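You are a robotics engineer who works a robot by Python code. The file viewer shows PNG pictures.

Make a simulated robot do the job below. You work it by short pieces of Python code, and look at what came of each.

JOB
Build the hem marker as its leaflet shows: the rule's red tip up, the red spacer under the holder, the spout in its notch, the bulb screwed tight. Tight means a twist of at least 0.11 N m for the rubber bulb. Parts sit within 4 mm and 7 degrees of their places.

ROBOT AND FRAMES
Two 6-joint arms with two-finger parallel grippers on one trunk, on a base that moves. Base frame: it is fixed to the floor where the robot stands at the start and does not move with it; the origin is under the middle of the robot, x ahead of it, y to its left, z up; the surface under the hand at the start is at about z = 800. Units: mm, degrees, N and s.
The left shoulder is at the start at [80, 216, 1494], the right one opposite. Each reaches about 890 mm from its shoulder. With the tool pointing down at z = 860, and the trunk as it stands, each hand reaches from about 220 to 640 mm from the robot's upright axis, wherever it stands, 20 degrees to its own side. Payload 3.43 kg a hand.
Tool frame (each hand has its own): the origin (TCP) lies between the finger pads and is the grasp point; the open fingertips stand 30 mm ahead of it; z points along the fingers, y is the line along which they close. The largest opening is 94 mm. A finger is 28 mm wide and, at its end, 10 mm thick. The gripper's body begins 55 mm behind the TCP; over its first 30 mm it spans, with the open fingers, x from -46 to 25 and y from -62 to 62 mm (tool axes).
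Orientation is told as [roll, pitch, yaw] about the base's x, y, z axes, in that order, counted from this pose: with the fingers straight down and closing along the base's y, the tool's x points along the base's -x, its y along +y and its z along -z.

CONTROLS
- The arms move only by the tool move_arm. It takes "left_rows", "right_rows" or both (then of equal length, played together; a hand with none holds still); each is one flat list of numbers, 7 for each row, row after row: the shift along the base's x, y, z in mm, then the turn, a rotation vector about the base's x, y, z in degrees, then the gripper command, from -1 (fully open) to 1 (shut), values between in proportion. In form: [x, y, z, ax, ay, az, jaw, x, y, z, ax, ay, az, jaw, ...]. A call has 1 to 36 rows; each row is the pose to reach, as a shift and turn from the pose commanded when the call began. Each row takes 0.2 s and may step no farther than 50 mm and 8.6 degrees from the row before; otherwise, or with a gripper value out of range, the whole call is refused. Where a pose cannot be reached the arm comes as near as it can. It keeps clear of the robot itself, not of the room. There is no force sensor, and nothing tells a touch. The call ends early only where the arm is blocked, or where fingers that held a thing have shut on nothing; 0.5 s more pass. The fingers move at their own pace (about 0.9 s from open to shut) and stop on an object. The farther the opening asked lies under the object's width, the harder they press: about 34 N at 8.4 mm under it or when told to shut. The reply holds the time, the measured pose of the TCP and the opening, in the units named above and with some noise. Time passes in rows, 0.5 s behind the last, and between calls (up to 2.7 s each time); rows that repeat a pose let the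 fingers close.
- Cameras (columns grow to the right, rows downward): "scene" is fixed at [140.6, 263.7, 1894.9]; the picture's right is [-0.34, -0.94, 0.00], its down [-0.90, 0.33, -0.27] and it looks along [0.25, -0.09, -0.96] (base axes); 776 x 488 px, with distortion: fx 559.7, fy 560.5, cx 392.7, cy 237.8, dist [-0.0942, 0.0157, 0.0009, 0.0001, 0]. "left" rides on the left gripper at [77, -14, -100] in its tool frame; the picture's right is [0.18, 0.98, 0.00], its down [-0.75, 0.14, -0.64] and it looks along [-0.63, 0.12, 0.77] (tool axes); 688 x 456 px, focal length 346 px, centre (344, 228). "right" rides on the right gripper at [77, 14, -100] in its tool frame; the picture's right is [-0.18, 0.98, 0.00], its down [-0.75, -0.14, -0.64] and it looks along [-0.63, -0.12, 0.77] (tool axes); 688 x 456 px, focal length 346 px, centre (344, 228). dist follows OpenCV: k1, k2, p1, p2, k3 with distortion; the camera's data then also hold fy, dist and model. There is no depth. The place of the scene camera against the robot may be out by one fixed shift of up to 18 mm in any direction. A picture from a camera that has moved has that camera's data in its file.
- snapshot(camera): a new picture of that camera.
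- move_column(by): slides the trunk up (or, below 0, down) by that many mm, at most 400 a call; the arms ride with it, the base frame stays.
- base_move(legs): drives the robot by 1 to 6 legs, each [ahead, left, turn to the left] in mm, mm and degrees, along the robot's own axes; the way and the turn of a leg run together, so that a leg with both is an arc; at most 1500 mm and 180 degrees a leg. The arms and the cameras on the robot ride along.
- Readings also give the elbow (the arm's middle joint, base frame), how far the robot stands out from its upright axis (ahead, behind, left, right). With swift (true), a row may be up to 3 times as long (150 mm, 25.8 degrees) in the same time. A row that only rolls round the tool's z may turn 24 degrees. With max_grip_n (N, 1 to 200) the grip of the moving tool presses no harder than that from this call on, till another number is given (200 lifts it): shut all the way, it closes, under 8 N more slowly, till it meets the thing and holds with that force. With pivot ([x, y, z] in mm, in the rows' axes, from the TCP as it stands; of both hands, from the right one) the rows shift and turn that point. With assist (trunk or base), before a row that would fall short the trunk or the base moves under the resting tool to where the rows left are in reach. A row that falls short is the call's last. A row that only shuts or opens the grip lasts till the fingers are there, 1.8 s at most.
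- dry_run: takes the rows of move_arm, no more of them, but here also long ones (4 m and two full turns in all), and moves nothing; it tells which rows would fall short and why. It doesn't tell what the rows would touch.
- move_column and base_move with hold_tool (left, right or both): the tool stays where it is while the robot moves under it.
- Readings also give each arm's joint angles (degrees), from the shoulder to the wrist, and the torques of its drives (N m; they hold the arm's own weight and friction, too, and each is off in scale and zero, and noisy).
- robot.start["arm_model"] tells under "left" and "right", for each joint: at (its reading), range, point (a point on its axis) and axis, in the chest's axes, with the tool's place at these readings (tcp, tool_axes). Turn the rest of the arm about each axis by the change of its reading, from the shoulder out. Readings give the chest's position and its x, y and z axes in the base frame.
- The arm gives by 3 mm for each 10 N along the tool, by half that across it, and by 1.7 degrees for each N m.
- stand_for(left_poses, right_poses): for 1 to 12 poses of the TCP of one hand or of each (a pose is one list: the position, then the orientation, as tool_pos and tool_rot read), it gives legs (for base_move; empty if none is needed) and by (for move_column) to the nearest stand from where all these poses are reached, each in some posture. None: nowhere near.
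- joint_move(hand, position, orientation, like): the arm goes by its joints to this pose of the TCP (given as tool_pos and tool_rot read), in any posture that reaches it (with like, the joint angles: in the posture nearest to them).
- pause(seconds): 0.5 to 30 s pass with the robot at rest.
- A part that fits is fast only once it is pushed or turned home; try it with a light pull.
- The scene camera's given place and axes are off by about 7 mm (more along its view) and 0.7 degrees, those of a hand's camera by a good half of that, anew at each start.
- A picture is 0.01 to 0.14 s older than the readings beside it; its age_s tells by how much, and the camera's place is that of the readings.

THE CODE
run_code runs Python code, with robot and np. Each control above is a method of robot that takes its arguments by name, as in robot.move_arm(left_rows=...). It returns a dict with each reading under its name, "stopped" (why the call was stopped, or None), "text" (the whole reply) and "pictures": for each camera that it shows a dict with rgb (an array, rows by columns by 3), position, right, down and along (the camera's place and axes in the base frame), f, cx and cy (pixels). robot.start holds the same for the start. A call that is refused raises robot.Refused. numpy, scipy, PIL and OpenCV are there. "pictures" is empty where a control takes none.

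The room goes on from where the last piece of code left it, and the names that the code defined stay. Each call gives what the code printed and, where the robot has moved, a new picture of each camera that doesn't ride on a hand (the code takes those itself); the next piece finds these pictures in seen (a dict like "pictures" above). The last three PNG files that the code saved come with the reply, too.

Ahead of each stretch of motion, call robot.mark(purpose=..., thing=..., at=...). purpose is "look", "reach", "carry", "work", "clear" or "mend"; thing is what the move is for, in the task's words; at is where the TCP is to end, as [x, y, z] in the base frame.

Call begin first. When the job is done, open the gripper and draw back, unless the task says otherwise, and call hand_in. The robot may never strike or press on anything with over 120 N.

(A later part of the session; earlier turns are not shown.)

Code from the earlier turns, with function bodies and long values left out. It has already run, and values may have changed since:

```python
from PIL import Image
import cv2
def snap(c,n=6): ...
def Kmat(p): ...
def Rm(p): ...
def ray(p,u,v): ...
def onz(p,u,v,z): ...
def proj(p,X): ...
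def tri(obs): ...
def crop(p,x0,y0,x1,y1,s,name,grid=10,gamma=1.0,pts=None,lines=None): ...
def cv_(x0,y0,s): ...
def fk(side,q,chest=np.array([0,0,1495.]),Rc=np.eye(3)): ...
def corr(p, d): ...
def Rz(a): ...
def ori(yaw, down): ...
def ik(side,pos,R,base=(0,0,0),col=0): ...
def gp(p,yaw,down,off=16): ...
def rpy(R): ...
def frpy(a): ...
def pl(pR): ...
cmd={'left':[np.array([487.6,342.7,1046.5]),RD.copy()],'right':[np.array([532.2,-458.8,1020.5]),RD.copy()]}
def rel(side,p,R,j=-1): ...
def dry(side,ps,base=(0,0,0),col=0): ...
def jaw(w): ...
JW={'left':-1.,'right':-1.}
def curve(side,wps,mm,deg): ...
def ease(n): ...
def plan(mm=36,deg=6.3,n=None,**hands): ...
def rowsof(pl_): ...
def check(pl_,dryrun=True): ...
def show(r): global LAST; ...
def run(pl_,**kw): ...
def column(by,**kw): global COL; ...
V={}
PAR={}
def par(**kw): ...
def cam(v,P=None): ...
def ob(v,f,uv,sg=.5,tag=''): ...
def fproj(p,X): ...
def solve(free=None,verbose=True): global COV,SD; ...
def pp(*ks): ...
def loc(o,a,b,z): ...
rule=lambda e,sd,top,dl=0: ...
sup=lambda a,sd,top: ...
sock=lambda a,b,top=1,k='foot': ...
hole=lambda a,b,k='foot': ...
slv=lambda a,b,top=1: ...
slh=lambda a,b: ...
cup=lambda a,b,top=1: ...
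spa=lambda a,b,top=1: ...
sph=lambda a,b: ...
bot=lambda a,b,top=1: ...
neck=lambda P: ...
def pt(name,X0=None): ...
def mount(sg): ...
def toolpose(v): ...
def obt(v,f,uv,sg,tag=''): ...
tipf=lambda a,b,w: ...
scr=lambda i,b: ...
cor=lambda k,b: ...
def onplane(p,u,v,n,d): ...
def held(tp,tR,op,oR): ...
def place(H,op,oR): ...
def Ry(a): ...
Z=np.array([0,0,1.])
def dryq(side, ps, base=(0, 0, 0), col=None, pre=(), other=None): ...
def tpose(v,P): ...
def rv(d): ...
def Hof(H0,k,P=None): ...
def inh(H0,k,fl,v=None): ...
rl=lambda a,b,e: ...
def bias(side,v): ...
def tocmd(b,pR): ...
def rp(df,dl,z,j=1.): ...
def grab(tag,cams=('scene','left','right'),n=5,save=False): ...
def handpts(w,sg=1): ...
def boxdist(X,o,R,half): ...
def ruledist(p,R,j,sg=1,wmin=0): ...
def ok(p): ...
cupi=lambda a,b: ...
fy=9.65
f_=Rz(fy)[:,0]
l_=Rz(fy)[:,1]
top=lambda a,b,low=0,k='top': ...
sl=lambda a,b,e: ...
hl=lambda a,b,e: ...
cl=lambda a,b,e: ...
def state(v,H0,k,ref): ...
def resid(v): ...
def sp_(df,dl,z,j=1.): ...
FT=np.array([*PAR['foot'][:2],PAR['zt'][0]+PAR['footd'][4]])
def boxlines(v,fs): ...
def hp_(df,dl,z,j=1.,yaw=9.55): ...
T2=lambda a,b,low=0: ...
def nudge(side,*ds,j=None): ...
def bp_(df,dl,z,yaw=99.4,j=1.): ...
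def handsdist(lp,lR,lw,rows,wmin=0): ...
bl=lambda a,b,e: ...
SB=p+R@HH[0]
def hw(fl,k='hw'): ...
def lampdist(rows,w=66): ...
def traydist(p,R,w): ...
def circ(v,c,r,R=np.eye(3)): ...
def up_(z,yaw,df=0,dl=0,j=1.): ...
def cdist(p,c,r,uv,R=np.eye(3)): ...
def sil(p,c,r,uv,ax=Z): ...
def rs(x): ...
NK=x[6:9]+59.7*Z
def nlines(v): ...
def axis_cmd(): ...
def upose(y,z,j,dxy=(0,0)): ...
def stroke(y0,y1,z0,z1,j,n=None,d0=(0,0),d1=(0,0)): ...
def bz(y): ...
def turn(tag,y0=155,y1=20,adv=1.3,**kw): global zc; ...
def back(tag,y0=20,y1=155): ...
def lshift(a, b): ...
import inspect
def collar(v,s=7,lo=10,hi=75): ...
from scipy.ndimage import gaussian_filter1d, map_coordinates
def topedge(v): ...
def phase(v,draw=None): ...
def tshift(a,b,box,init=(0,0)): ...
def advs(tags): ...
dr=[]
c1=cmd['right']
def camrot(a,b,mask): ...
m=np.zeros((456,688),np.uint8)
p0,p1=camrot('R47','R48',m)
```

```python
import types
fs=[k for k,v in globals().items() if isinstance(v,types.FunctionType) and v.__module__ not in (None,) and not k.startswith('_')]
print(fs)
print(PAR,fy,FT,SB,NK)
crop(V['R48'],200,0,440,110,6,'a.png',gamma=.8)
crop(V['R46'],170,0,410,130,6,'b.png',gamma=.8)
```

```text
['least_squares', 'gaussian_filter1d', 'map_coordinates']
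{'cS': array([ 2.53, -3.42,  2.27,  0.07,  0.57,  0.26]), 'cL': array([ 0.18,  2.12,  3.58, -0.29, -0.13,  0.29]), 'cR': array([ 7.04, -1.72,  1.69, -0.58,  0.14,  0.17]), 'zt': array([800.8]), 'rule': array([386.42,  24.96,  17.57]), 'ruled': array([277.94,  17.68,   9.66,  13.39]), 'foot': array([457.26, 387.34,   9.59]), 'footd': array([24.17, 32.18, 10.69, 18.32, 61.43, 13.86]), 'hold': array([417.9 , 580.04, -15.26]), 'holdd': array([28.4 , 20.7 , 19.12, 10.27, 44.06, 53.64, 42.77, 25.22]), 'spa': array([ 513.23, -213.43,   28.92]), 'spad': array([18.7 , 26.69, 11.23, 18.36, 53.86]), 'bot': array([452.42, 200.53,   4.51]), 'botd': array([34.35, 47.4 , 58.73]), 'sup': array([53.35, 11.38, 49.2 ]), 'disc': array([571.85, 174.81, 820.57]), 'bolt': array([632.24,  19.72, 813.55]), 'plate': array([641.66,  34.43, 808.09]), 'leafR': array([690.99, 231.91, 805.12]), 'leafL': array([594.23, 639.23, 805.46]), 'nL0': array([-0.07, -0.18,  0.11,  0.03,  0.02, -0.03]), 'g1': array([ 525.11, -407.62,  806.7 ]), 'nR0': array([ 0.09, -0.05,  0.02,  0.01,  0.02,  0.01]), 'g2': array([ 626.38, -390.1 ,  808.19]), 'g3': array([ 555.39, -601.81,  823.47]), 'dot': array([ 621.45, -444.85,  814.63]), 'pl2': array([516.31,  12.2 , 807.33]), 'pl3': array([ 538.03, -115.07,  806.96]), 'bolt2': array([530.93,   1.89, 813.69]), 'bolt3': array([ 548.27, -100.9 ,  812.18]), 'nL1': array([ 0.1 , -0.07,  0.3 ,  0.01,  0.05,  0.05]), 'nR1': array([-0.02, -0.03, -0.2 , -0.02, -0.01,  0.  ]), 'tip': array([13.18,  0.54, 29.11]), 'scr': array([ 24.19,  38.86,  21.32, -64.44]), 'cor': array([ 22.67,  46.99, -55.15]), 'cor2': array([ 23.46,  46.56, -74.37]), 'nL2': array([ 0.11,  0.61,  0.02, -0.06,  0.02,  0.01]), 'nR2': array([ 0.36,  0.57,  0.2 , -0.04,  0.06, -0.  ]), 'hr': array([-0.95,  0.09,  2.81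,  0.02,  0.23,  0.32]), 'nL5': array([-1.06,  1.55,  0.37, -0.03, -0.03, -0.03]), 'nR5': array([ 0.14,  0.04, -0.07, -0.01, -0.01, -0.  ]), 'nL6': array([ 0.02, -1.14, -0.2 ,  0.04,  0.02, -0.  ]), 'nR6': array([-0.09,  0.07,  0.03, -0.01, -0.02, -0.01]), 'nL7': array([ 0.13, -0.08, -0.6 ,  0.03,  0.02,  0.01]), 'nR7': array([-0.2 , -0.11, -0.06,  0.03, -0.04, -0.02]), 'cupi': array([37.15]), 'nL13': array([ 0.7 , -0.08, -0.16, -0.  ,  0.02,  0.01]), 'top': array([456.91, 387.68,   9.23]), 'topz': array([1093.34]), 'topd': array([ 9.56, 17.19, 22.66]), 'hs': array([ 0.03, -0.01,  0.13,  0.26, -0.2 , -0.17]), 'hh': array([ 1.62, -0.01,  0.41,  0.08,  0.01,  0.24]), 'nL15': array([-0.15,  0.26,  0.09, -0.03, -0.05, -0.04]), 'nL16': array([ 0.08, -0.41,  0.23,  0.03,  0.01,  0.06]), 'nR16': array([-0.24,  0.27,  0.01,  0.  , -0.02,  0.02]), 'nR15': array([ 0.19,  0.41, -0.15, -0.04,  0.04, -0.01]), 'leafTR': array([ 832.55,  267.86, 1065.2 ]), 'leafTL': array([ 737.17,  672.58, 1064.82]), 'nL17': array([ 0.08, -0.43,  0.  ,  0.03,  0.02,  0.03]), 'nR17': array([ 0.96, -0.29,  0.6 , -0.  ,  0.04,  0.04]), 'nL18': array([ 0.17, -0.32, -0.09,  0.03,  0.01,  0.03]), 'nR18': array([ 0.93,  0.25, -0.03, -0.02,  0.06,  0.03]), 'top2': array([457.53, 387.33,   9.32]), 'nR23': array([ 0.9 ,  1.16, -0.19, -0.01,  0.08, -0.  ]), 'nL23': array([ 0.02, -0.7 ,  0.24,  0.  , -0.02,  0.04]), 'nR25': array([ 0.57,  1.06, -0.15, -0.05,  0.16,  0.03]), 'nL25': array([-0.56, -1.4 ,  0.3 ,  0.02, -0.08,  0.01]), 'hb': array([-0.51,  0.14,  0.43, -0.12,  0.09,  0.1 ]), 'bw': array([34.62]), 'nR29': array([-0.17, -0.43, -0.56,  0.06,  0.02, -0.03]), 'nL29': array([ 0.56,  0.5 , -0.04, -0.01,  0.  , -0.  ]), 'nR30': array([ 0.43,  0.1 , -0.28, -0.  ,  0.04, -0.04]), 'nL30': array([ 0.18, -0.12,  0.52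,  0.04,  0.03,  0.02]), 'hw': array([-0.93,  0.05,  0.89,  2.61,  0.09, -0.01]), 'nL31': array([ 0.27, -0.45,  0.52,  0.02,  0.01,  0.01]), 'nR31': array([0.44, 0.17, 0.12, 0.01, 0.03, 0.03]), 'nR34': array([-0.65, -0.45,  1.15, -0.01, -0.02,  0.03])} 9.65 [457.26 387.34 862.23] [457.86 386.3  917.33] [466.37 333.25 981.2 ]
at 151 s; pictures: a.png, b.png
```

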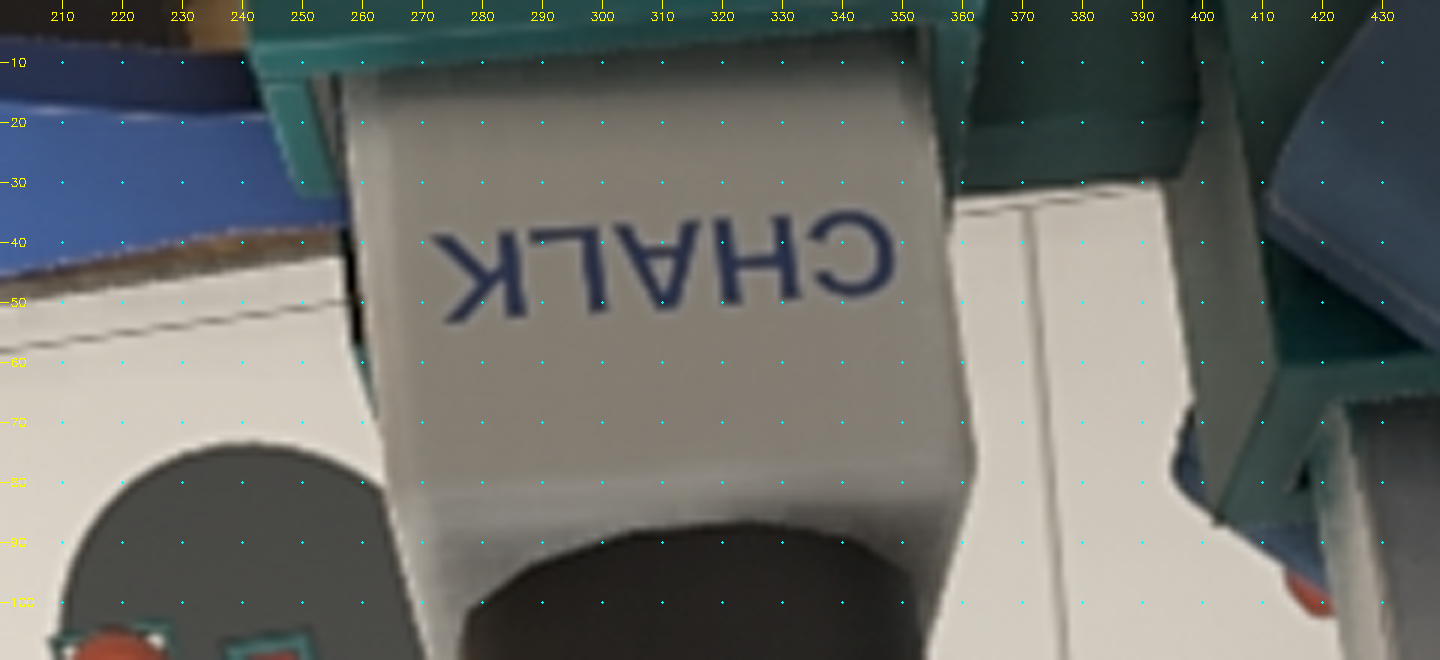

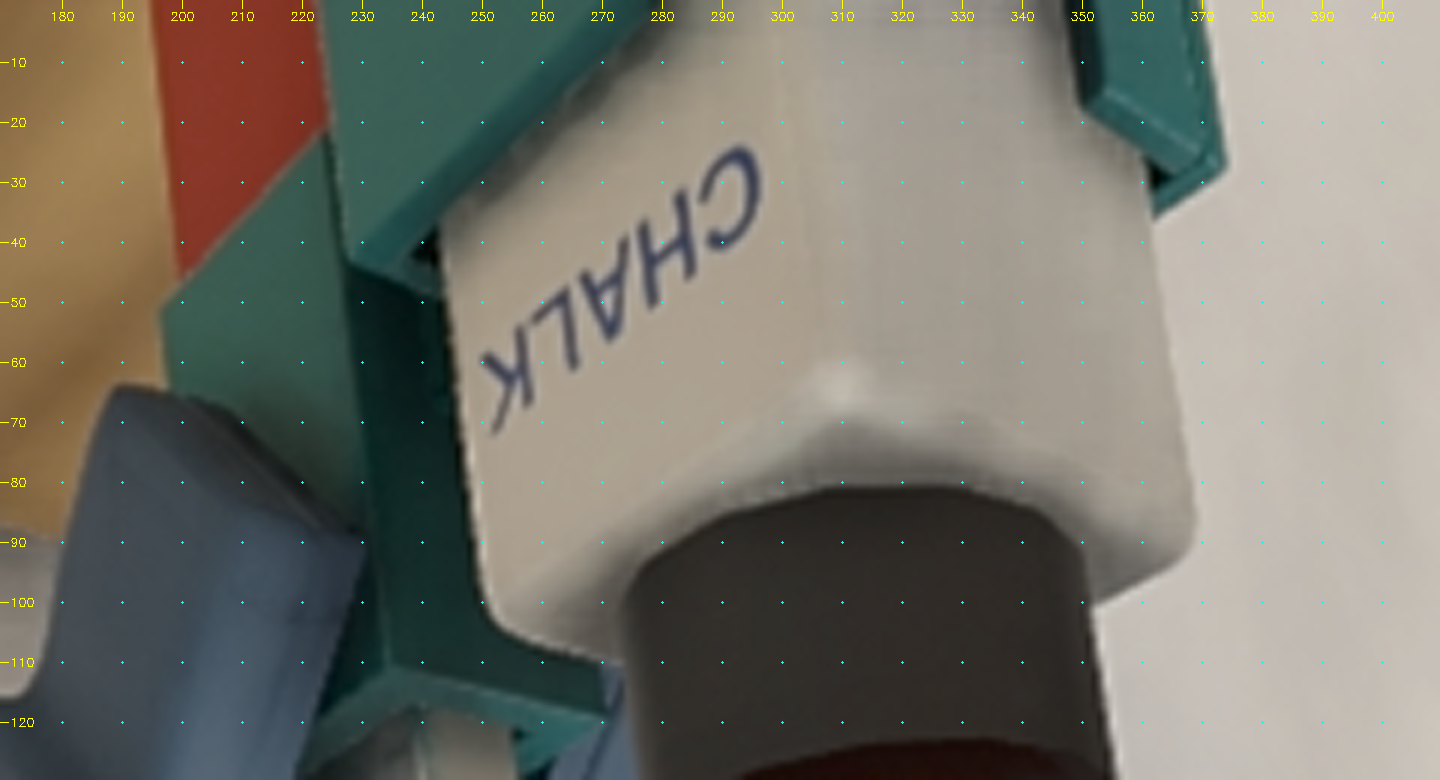

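```python
def bp(v,uv,z):
    p=cam(v);uv=np.atleast_2d(uv).astype(float)
    D=np.array(p['along'])[None]+((uv[:,0]-p['cx'])/p['f'])[:,None]*np.array(p['right'])[None]+((uv[:,1]-p['cy'])/p['f'])[:,None]*np.array(p['down'])[None]
    return np.array(p['position'])+D*((z-p['position'][2])/D[:,2])[:,None]
def hyaw(v,a,b,z=950):
    P=bp(v,[a,b],z);d=P[1]-P[0];return (np.degrees(np.arctan2(d[1],d[0]))-fy+45)%90-45
def rimline(v,xs,y0,y1):
    im=V[v]['rgb'].astype(float);g=im[...,0]/(im[...,1]+1);pts=[]
    for x in xs:
        d=np.gradient(gaussian_filter1d(g[y0:y1,x],.7));i=int(np.argmax(d[2:-2]))+2;w=np.clip(d[i-2:i+3],0,None);pts.append((x,y0+(w*np.arange(i-2,i+3)).sum()/w.sum()))
    pts=np.array(pts);c=np.polyfit(*pts.T,1);return (xs[0],np.polyval(c,xs[0])),(xs[-1],np.polyval(c,xs[-1]))
a,b=rimline('R48',np.arange(262,348),0,20);print(a,b,'cup yaw vs foot',hyaw('R48',a,b))
print('text lines',hyaw('R48',(272,38.5),(332,35.5)),hyaw('R48',(274,53.3),(333,49.4)))
# rectify the label face for several yaw guesses: the text is level at the right one
def rect(v,yaw,sg=-1,s=12):
    R=Rz(fy+yaw);u,w=np.meshgrid(np.arange(-22,22,1/s),np.arange(975,940,-1/s))
    P=np.array([NK[0],NK[1],0])+np.c_[np.full(u.size,sg*17.3),sg*u.ravel(),w.ravel()]@R.T
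    U=fproj(cam(v),P).astype(np.float32).reshape(*u.shape,2)
    im=cv2.remap(V[v]['rgb'],U[...,0],U[...,1],cv2.INTER_CUBIC);return im
def sharp(v,yaw,sg=-1):
    im=rect(v,yaw,sg).astype(float);t=(im[...,2]-im[...,0]);g=im[...,0]
    k=(t>8)&(im[...,2]>im[...,1]+4);k[:,:70]=0;k[:,-70:]=0;ys,xs=np.where(k);y0,y1=np.percentile(ys,[1,99]).astype(int);x0,x1=np.percentile(xs,[.5,99.5]).astype(int)
    pr=g[y0-14:y1+14,x0+(x1-x0)//5:x1+4].mean(1);return (np.diff(pr)**2).sum()
for v,sg in [('R36',-1),('R38',-1),('R40',-1),('R42',-1),('R44',1),('R45',-1),('R46',1),('R47',-1),('R48',-1)]:
    ys=np.arange(-10,10.1,.5);sc=np.array([sharp(v,y,sg) for y in ys]);sc=gaussian_filter1d(sc,2);print(v,ys[sc.argmax()])
Image.fromarray(np.hstack([rect('R48',y) for y in (-5,-2.5,0)])).save('a.png')
```

```text
(np.int64(262), np.float64(11.124763223719896)) (np.int64(347), np.float64(4.139539662674981)) cup yaw vs foot -0.8669581776475184
text lines -4.285026265816555 -3.3016921357596516
R36 2.5
R38 -2.0
R40 -1.0
R42 0.0
R44 0.0
R45 -2.0
R46 -1.0
R47 -4.5
R48 -3.5
at 151 s; pictures: a.png
```

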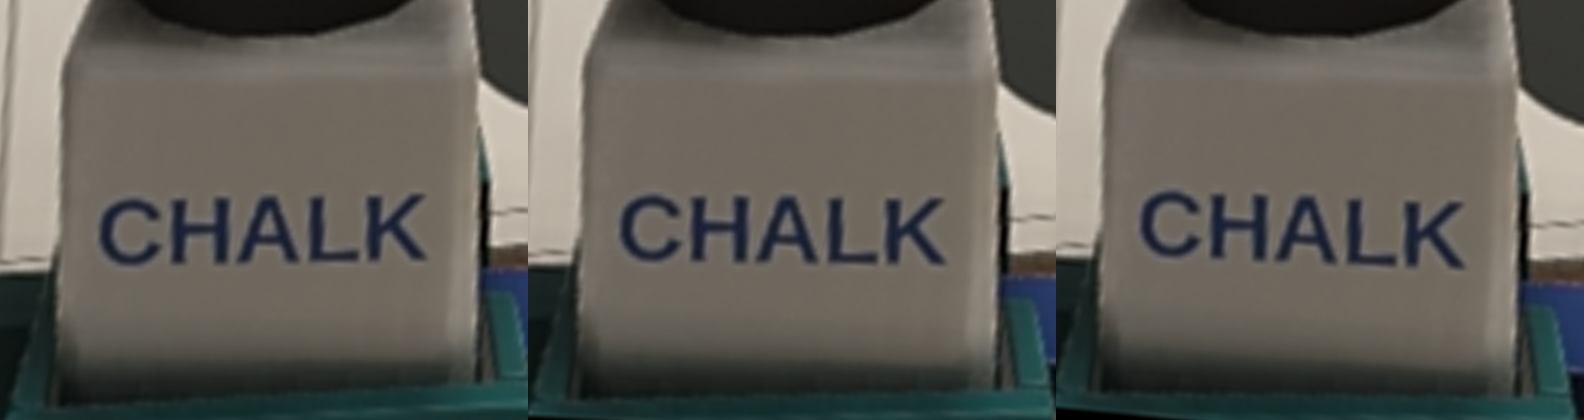

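```python
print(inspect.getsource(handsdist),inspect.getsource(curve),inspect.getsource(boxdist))
c1=cmd['right'];h=Rz(20)@np.array([1.,0,0]);s_=Rz(20)@np.array([0,1.,0])
pr=plan(right=[(c1[0]-45*h+14*Z,c1[1],jaw(52)),(c1[0]-80*h-10*s_+20*Z,ori(23,45),jaw(60)),(c1[0]-125*h-60*s_+20*Z,ori(32,45),-1.)],mm=30)
check(pr)
for p,R,j in pr['right']: print(p.round(),round(47*(1-j)),round(float(np.min(ruledist(p,R,j,1))),1),round(float(np.min(ruledist(p,R,j,-1))),1))
c0=cmd['left']
print((c0[0]-SB)@f_,(c0[0]-SB)@l_)
```

```text
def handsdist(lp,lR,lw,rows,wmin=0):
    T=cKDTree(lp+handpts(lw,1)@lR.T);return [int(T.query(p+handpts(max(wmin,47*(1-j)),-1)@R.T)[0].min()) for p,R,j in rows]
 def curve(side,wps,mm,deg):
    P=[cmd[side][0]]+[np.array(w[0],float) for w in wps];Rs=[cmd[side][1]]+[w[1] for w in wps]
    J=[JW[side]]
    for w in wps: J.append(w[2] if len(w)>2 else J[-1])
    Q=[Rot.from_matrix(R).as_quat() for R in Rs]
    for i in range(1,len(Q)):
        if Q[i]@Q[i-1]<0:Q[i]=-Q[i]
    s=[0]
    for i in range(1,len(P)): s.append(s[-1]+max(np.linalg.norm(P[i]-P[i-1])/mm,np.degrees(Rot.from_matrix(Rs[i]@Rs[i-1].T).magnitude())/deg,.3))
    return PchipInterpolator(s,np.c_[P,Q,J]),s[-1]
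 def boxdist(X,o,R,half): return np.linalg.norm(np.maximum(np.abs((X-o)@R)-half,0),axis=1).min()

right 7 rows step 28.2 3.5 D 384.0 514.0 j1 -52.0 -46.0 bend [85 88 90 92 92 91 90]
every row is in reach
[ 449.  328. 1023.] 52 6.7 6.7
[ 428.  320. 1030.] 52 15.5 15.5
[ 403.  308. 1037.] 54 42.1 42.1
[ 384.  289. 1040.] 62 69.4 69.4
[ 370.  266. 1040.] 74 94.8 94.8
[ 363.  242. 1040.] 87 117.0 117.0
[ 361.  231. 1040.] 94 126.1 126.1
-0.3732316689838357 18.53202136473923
at 151 s; pictures: scene
```

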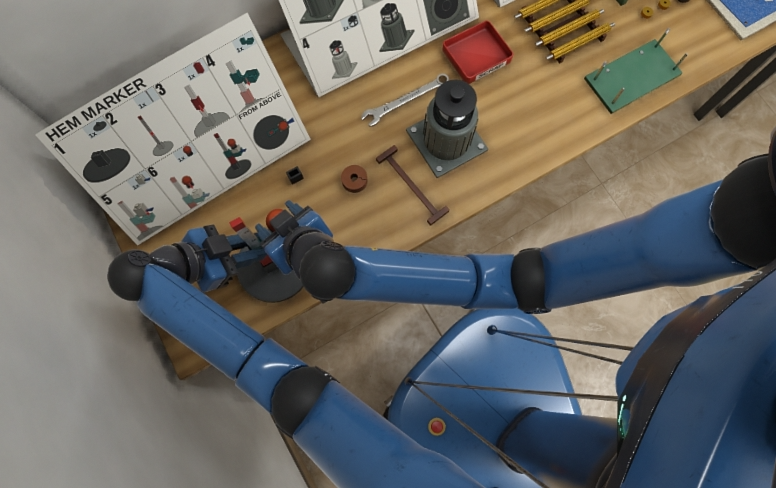

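```python
robot.mark(purpose='clear',thing='rubber bulb',at=[float(v) for v in pr['right'][-1][0]])
r=run(pr);grab(49)
def up(v,s=2,box=None,g=.8):
    im=V[v]['rgb'] if box is None else V[v]['rgb'][box[1]:box[3],box[0]:box[2]]
    im=(255*(im/255.)**g).astype(np.uint8)
    return cv2.resize(im[::-1,::-1].copy(),None,fx=s,fy=s,interpolation=cv2.INTER_CUBIC)
Image.fromarray(up('R49')).save('a.png')
c0=cmd['left'];J0=JW['left'];JW['left']=jaw(44)
pl=plan(left=[(c0[0]+22*l_+3*Z,ori(-76,43),jaw(44)),(SB*[1,1,0]-15*f_+62*l_+970*Z,ori(-58,44),jaw(46)),(SB*[1,1,0]-85*f_+100*l_+985*Z,ori(-28,45),-1.)],mm=30)
check(pl);JW['left']=J0
for p,R,j in pl['left']:
    X=p+handpts(47*(1-j),1)@R.T
    print(p.round(),round(47*(1-j)),'sleeve',round(boxdist(X,np.array([*SB[:2],935]),Rz(fy),[10.4,14.2,27]),1),'rule',round(ruledist(p,R,j),1),'wrist',(p-200*R[:,2]).round())
```

```text
t 152.9 stopped None chest [0.2, 0.7, 1391.6] base [5.6, -1.2, 25.5]
  left [456.3, 403.7, 962.0] dev [ 1.92 -0.8  -0.07] [ 0.02 -0.13 -0.1 ] w 21.2 q [9.9, 34.2, 0.0, 60.7, 45.4, -111.9, -104.8] tq [0.07, 18.68, -0.36, 4.06, 1.18, -0.35, -0.17]
  right [362.1, 231.0, 1040.6] dev [ 0.62 -0.1   0.94] [0.24 0.15 0.08] w 93.9 q [-51.3, 0.8, 0.0, 125.0, -29.7, -90.3, 35.1] tq [-0.76, 8.92, 0.79, 6.0, -0.6, 0.55, 0.25]
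left 11 rows step 17.9 6.4 D 477.0 626.0 j1 11.0 25.0 bend [112 111 109 108 106 104 102 101 100  99  99]
every row is in reach
[453. 413. 963.] 44 sleeve 10.9 rule 15.9 wrist [ 425.  556. 1099.]
[450. 427. 965.] 44 sleeve 9.5 rule 14.5 wrist [ 414.  569. 1102.]
[446. 435. 967.] 44 sleeve 9.8 rule 15.6 wrist [ 396.  572. 1104.]
[440. 440. 968.] 45 sleeve 12.5 rule 18.8 wrist [ 376.  570. 1107.]
[432. 445. 970.] 46 sleeve 17.8 rule 24.3 wrist [ 355.  567. 1109.]
[421. 451. 973.] 50 sleeve 27.0 rule 33.5 wrist [ 332.  563. 1112.]
[408. 457. 975.] 58 sleeve 39.5 rule 45.8 wrist [ 307.  558. 1116.]
[391. 462. 979.] 69 sleeve 54.7 rule 60.7 wrist [ 280.  551. 1119.]
[374. 467. 982.] 82 sleeve 70.1 rule 75.8 wrist [ 255.  544. 1123.]
[362. 470. 984.] 90 sleeve 80.5 rule 85.9 wrist [ 239.  539. 1125.]
[357. 471. 985.] 94 sleeve 84.9 rule 90.2 wrist [ 232.  537. 1126.]
at 153 s; pictures: scene, a.png
```

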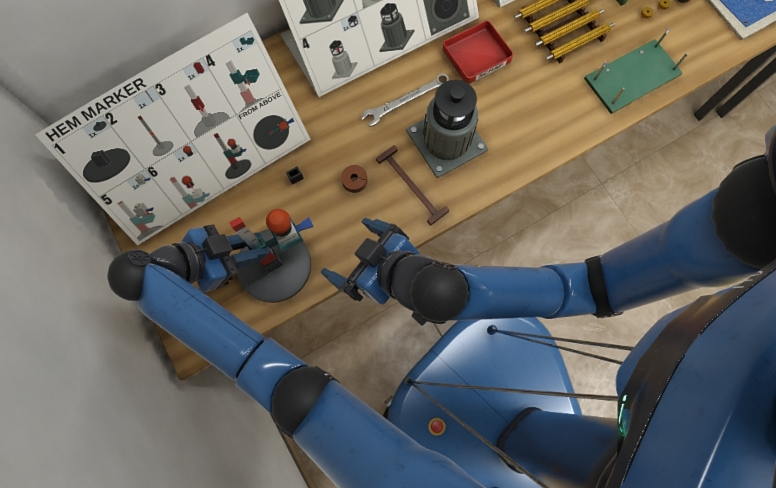

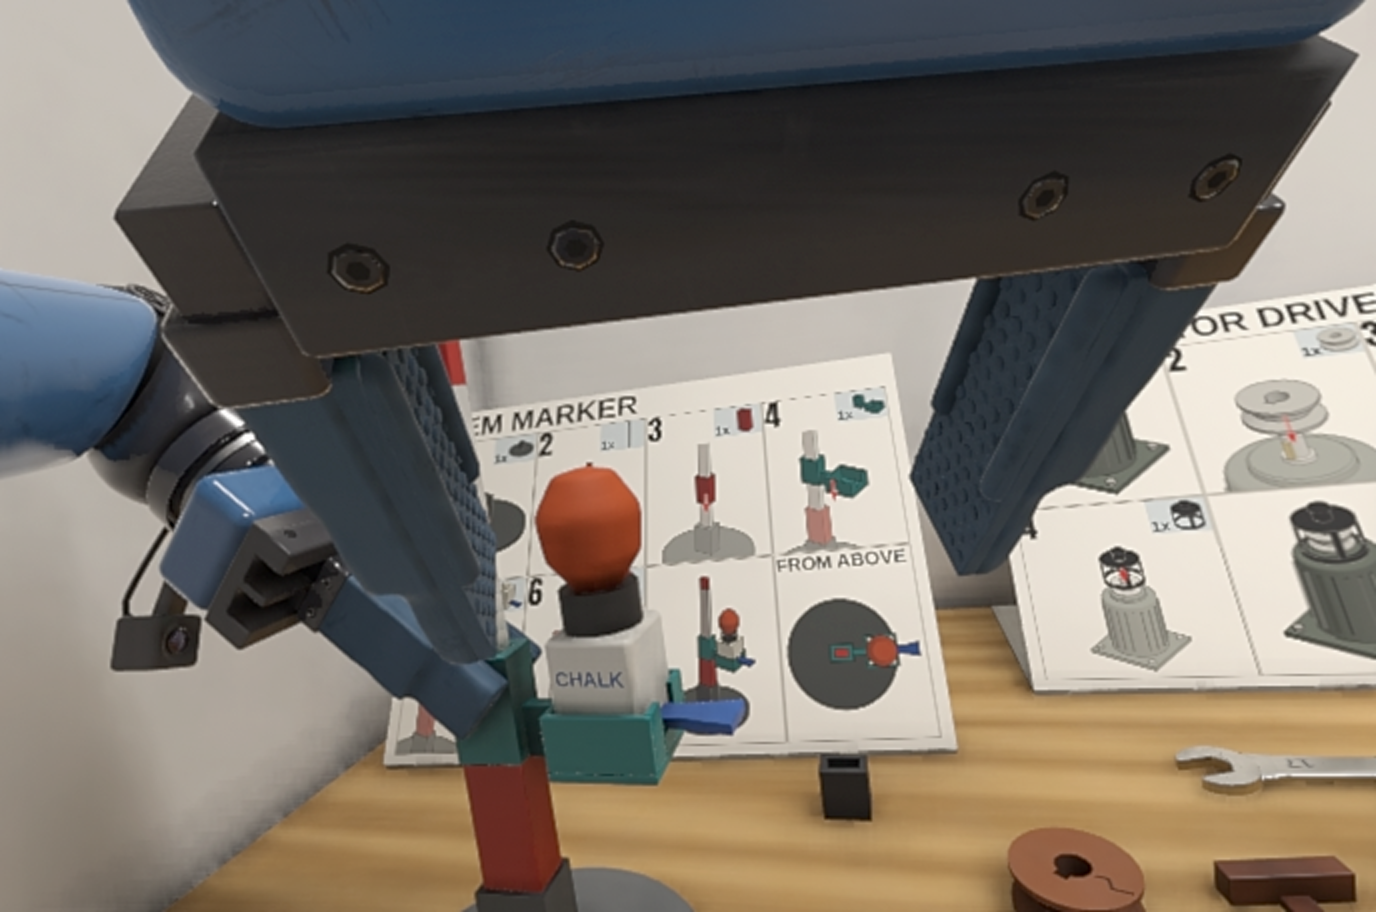

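```python
c0=cmd['left']
p={'left':[(c0[0],c0[1],jaw(44))]+pl['left']}
assert ok(p)
robot.mark(purpose='clear',thing='holder',at=[float(v) for v in p['left'][-1][0]])
r=run(p);grab(50)
Image.fromarray(up('L50')).save('a.png')
Image.fromarray(np.hstack([up('R49',5,(300,0,470,240)),up('R50',5,(300,0,470,240))])).save('b.png')
print([k for k in V if k[0]=='S'])
```

```text
t 156.2 stopped None chest [0.0, 0.5, 1391.6] base [5.6, -1.2, 25.5]
  left [356.8, 468.5, 985.1] dev [-0.5  -2.13  0.1 ] [ 0.08 -0.15  0.24] w 93.8 q [25.4, 8.3, 0.0, 104.8, 44.7, -98.6, -66.0] tq [-0.11, 10.96, -0.85, 4.1, 0.59, 0.42, -0.09]
  right [362.0, 231.1, 1040.7] dev [ 0.52 -0.    1.04] [ 0.13  0.2  -0.09] w 93.9 q [-51.3, 0.9, 0.0, 124.9, -29.8, -90.4, 35.2] tq [-0.31, 8.36, 1.24, 5.91, -0.52, 0.5, 0.24]
['S0', 'S1', 'S2', 'S3', 'S4', 'S5', 'S6', 'S7', 'S8', 'S9', 'S10', 'S11', 'S12', 'S13', 'S14', 'S15', 'S16', 'S17', 'S18', 'S19', 'S20', 'S21', 'S22', 'S23', 'S24', 'S25', 'S26', 'S27', 'S28', 'S29', 'S30', 'S31', 'S32', 'S33', 'S34', 'S35', 'S36', 'S37', 'S38', 'S39', 'S40', 'S41', 'S42', 'S43', 'S44', 'S45', 'S46', 'S47', 'S48', 'S49', 'S50']
at 156 s; pictures: scene, a.png, b.png
```

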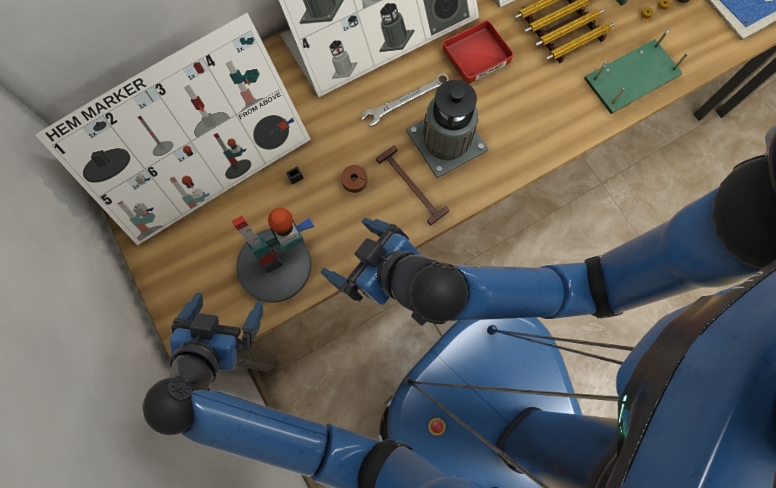

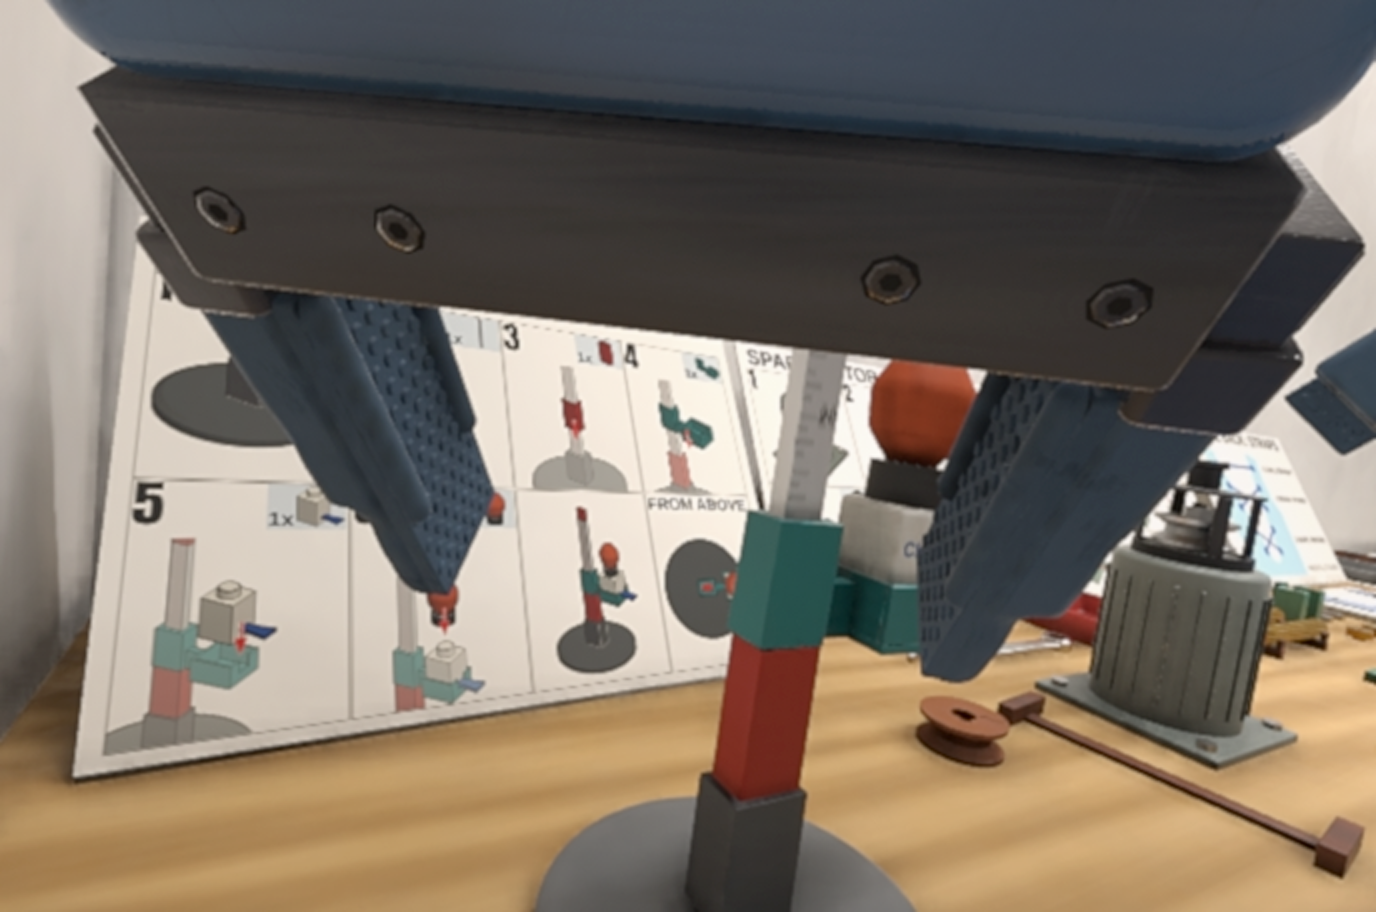

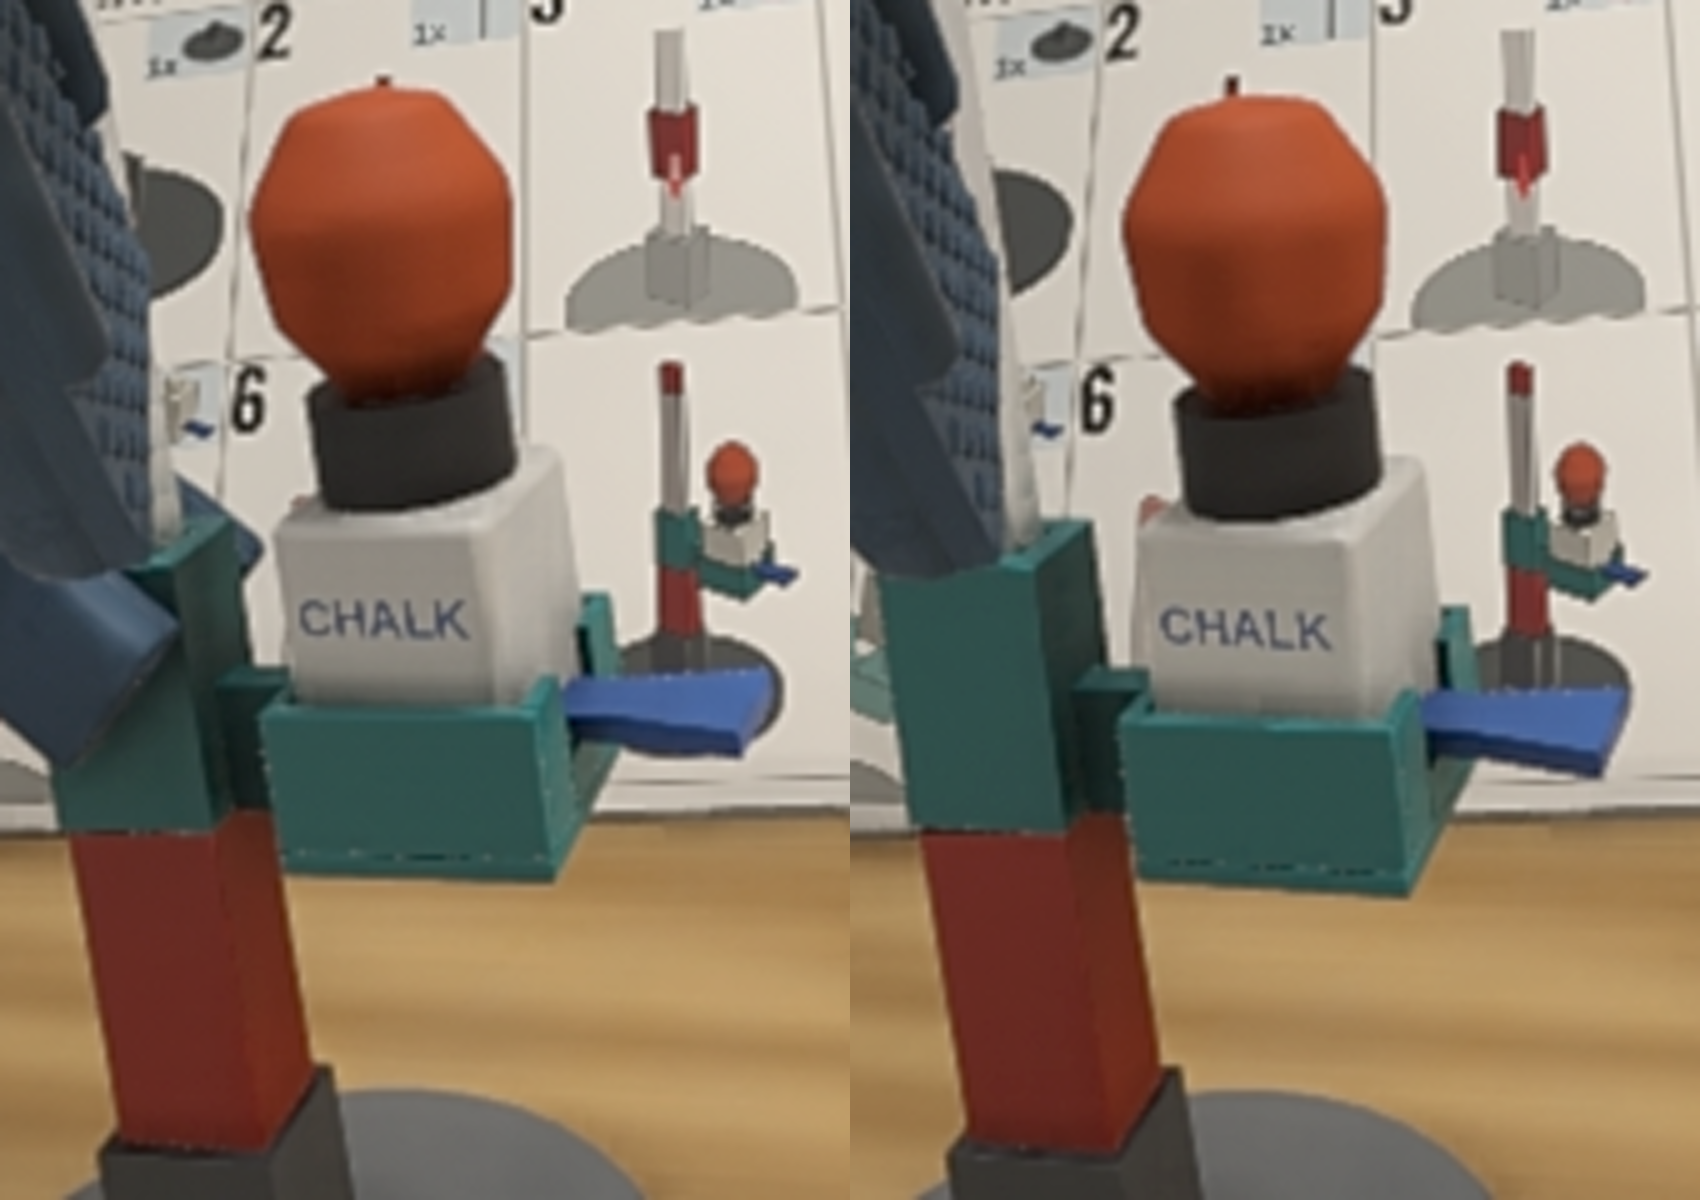

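```python
def onplane(v,uv,o,n):
    p=cam(v);uv=np.atleast_2d(uv).astype(float)
    D=np.array(p['along'])[None]+((uv[:,0]-p['cx'])/p['f'])[:,None]*np.array(p['right'])[None]+((uv[:,1]-p['cy'])/p['f'])[:,None]*np.array(p['down'])[None]
    C=np.array(p['position']);return C+D*(((o-C)@n)/(D@n))[:,None]
U=lambda x,y:(469-((x+.5)/5-.5),239-((y+.5)/5-.5))
for nm,xy,off in [('cup underside',(420,878),21.4),('cup floor line',(420,857),21.4),('cup rim',(400,717),21.4),('bottle shoulder',(385,531),16.3)]:
    print(nm,onplane('R49',U(*xy),NK-off*f_,f_)[0].round(1))
for nm,a,b,v in [('cup edge held',(287,873),(552,882),'R49'),('cup edge free',(1143-850,880),(1410-850,897),'R50')]:
    P=onplane(v,[U(*a),U(*b)],NK-21.4*f_,f_);d=P[1]-P[0];print(nm,'lean',round(np.degrees(np.arctan2(d[2],np.hypot(*d[:2]))),1))
print([ (k,np.round(V[k]['position'])) for k in ('S0','S1','S2','S3','S4','S5','S6','S7','S50')])
k=[k for k in V if k[0]=='S' and np.linalg.norm(np.array(V[k]['position'])-V['S50']['position'])<8][0];print(k)
Image.fromarray(np.vstack([V['S0']['rgb'],V[k]['rgb'],V['S50']['rgb']])).save('a.png')
crop(V['S50'],205,95,335,315,6,'b.png',grid=0,gamma=.8);
```

```text
cup underside [445.3 329.2 917. ]
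cup floor line [445.4 328.7 920.3]
cup rim [445.5 328.4 941.8]
bottle shoulder [450.5 329.5 967.8]
cup edge held lean -0.9
cup edge free lean -2.5
[('S0', array([ 141.,  264., 1895.])), ('S1', array([ 141.,  264., 1895.])), ('S2', array([ 141.,  264., 1895.])), ('S3', array([ 141.,  264., 1895.])), ('S4', array([ 141.,  264., 1895.])), ('S5', array([ 141.,  264., 1895.])), ('S6', array([ 141.,  264., 1895.])), ('S7', array([ 141.,  264., 1895.])), ('S50', array([ 141.,  264., 1895.]))]
S0
at 156 s; pictures: a.png, b.png
```

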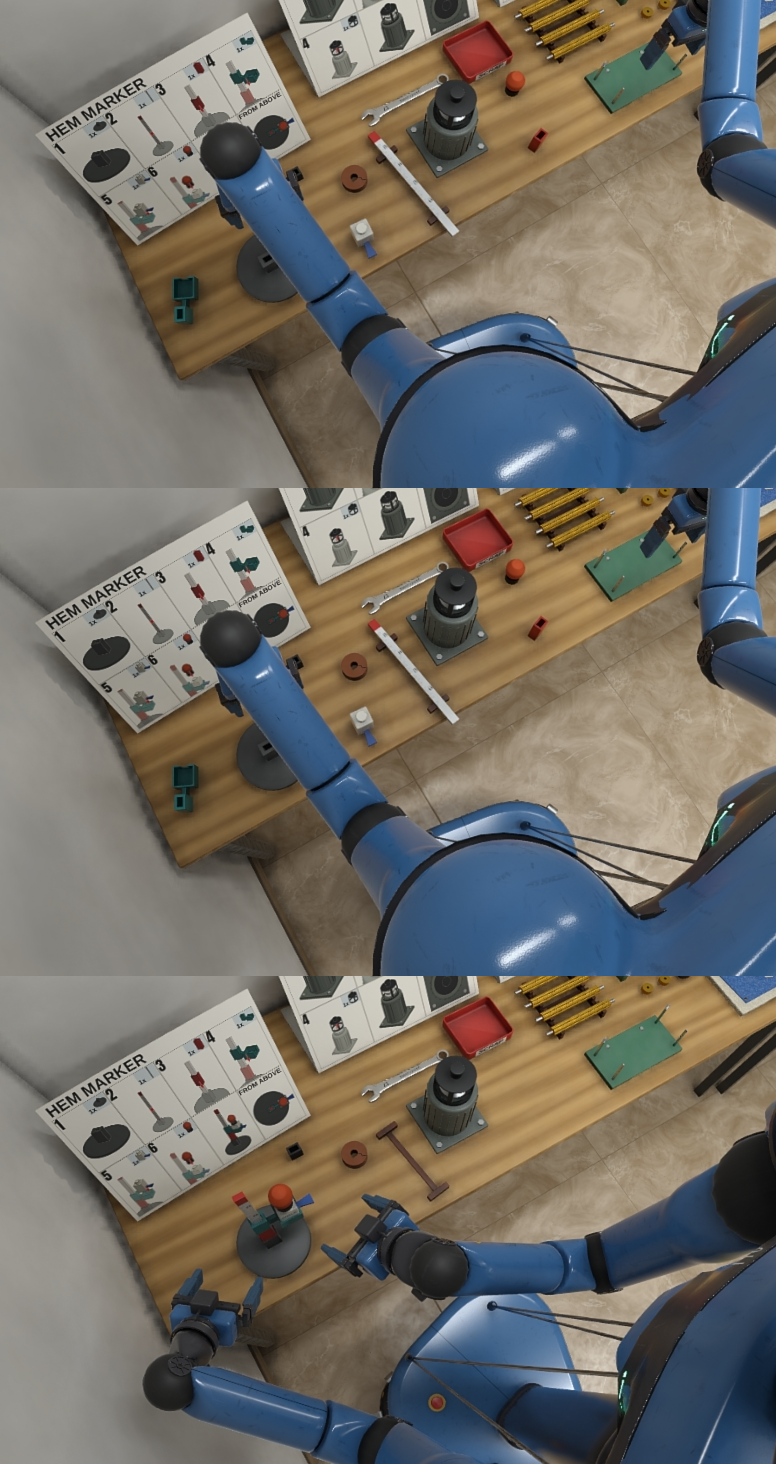

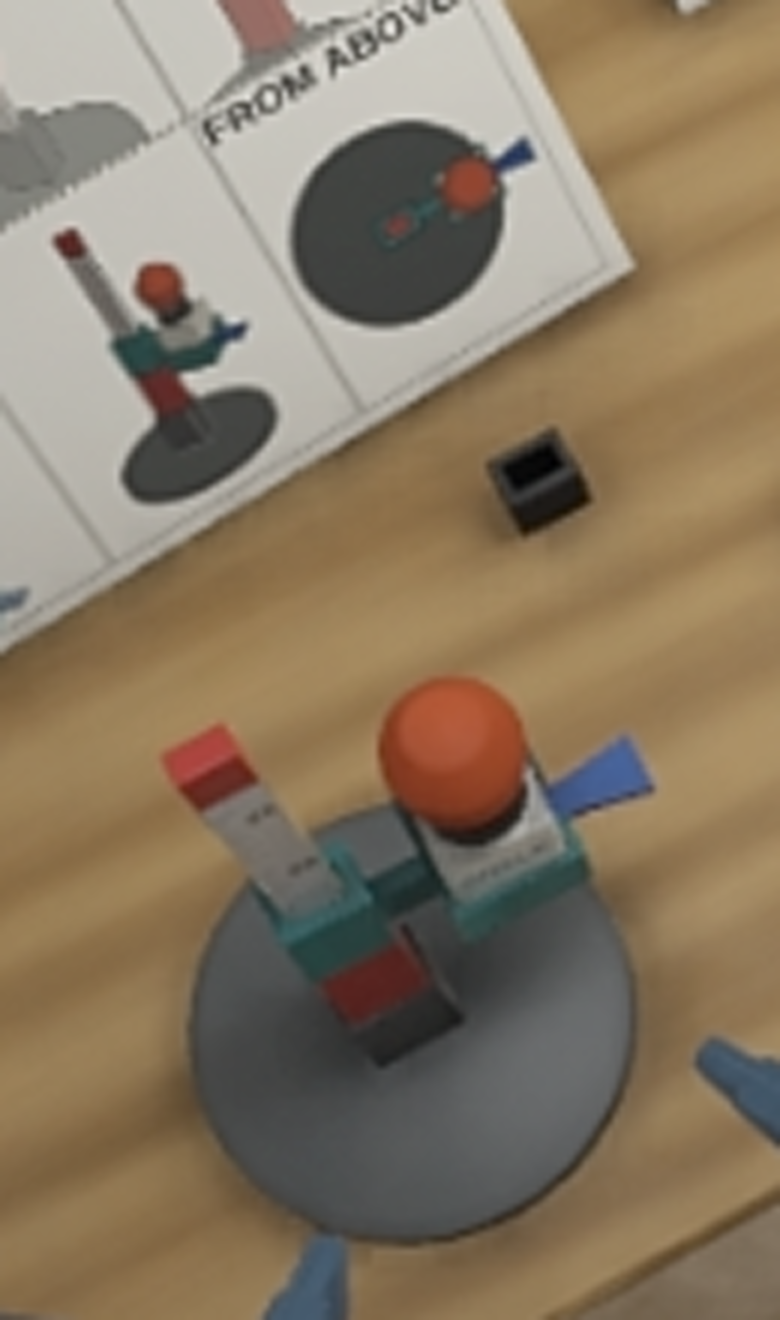

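Request:
hand_in()

```text
Handed in.
```

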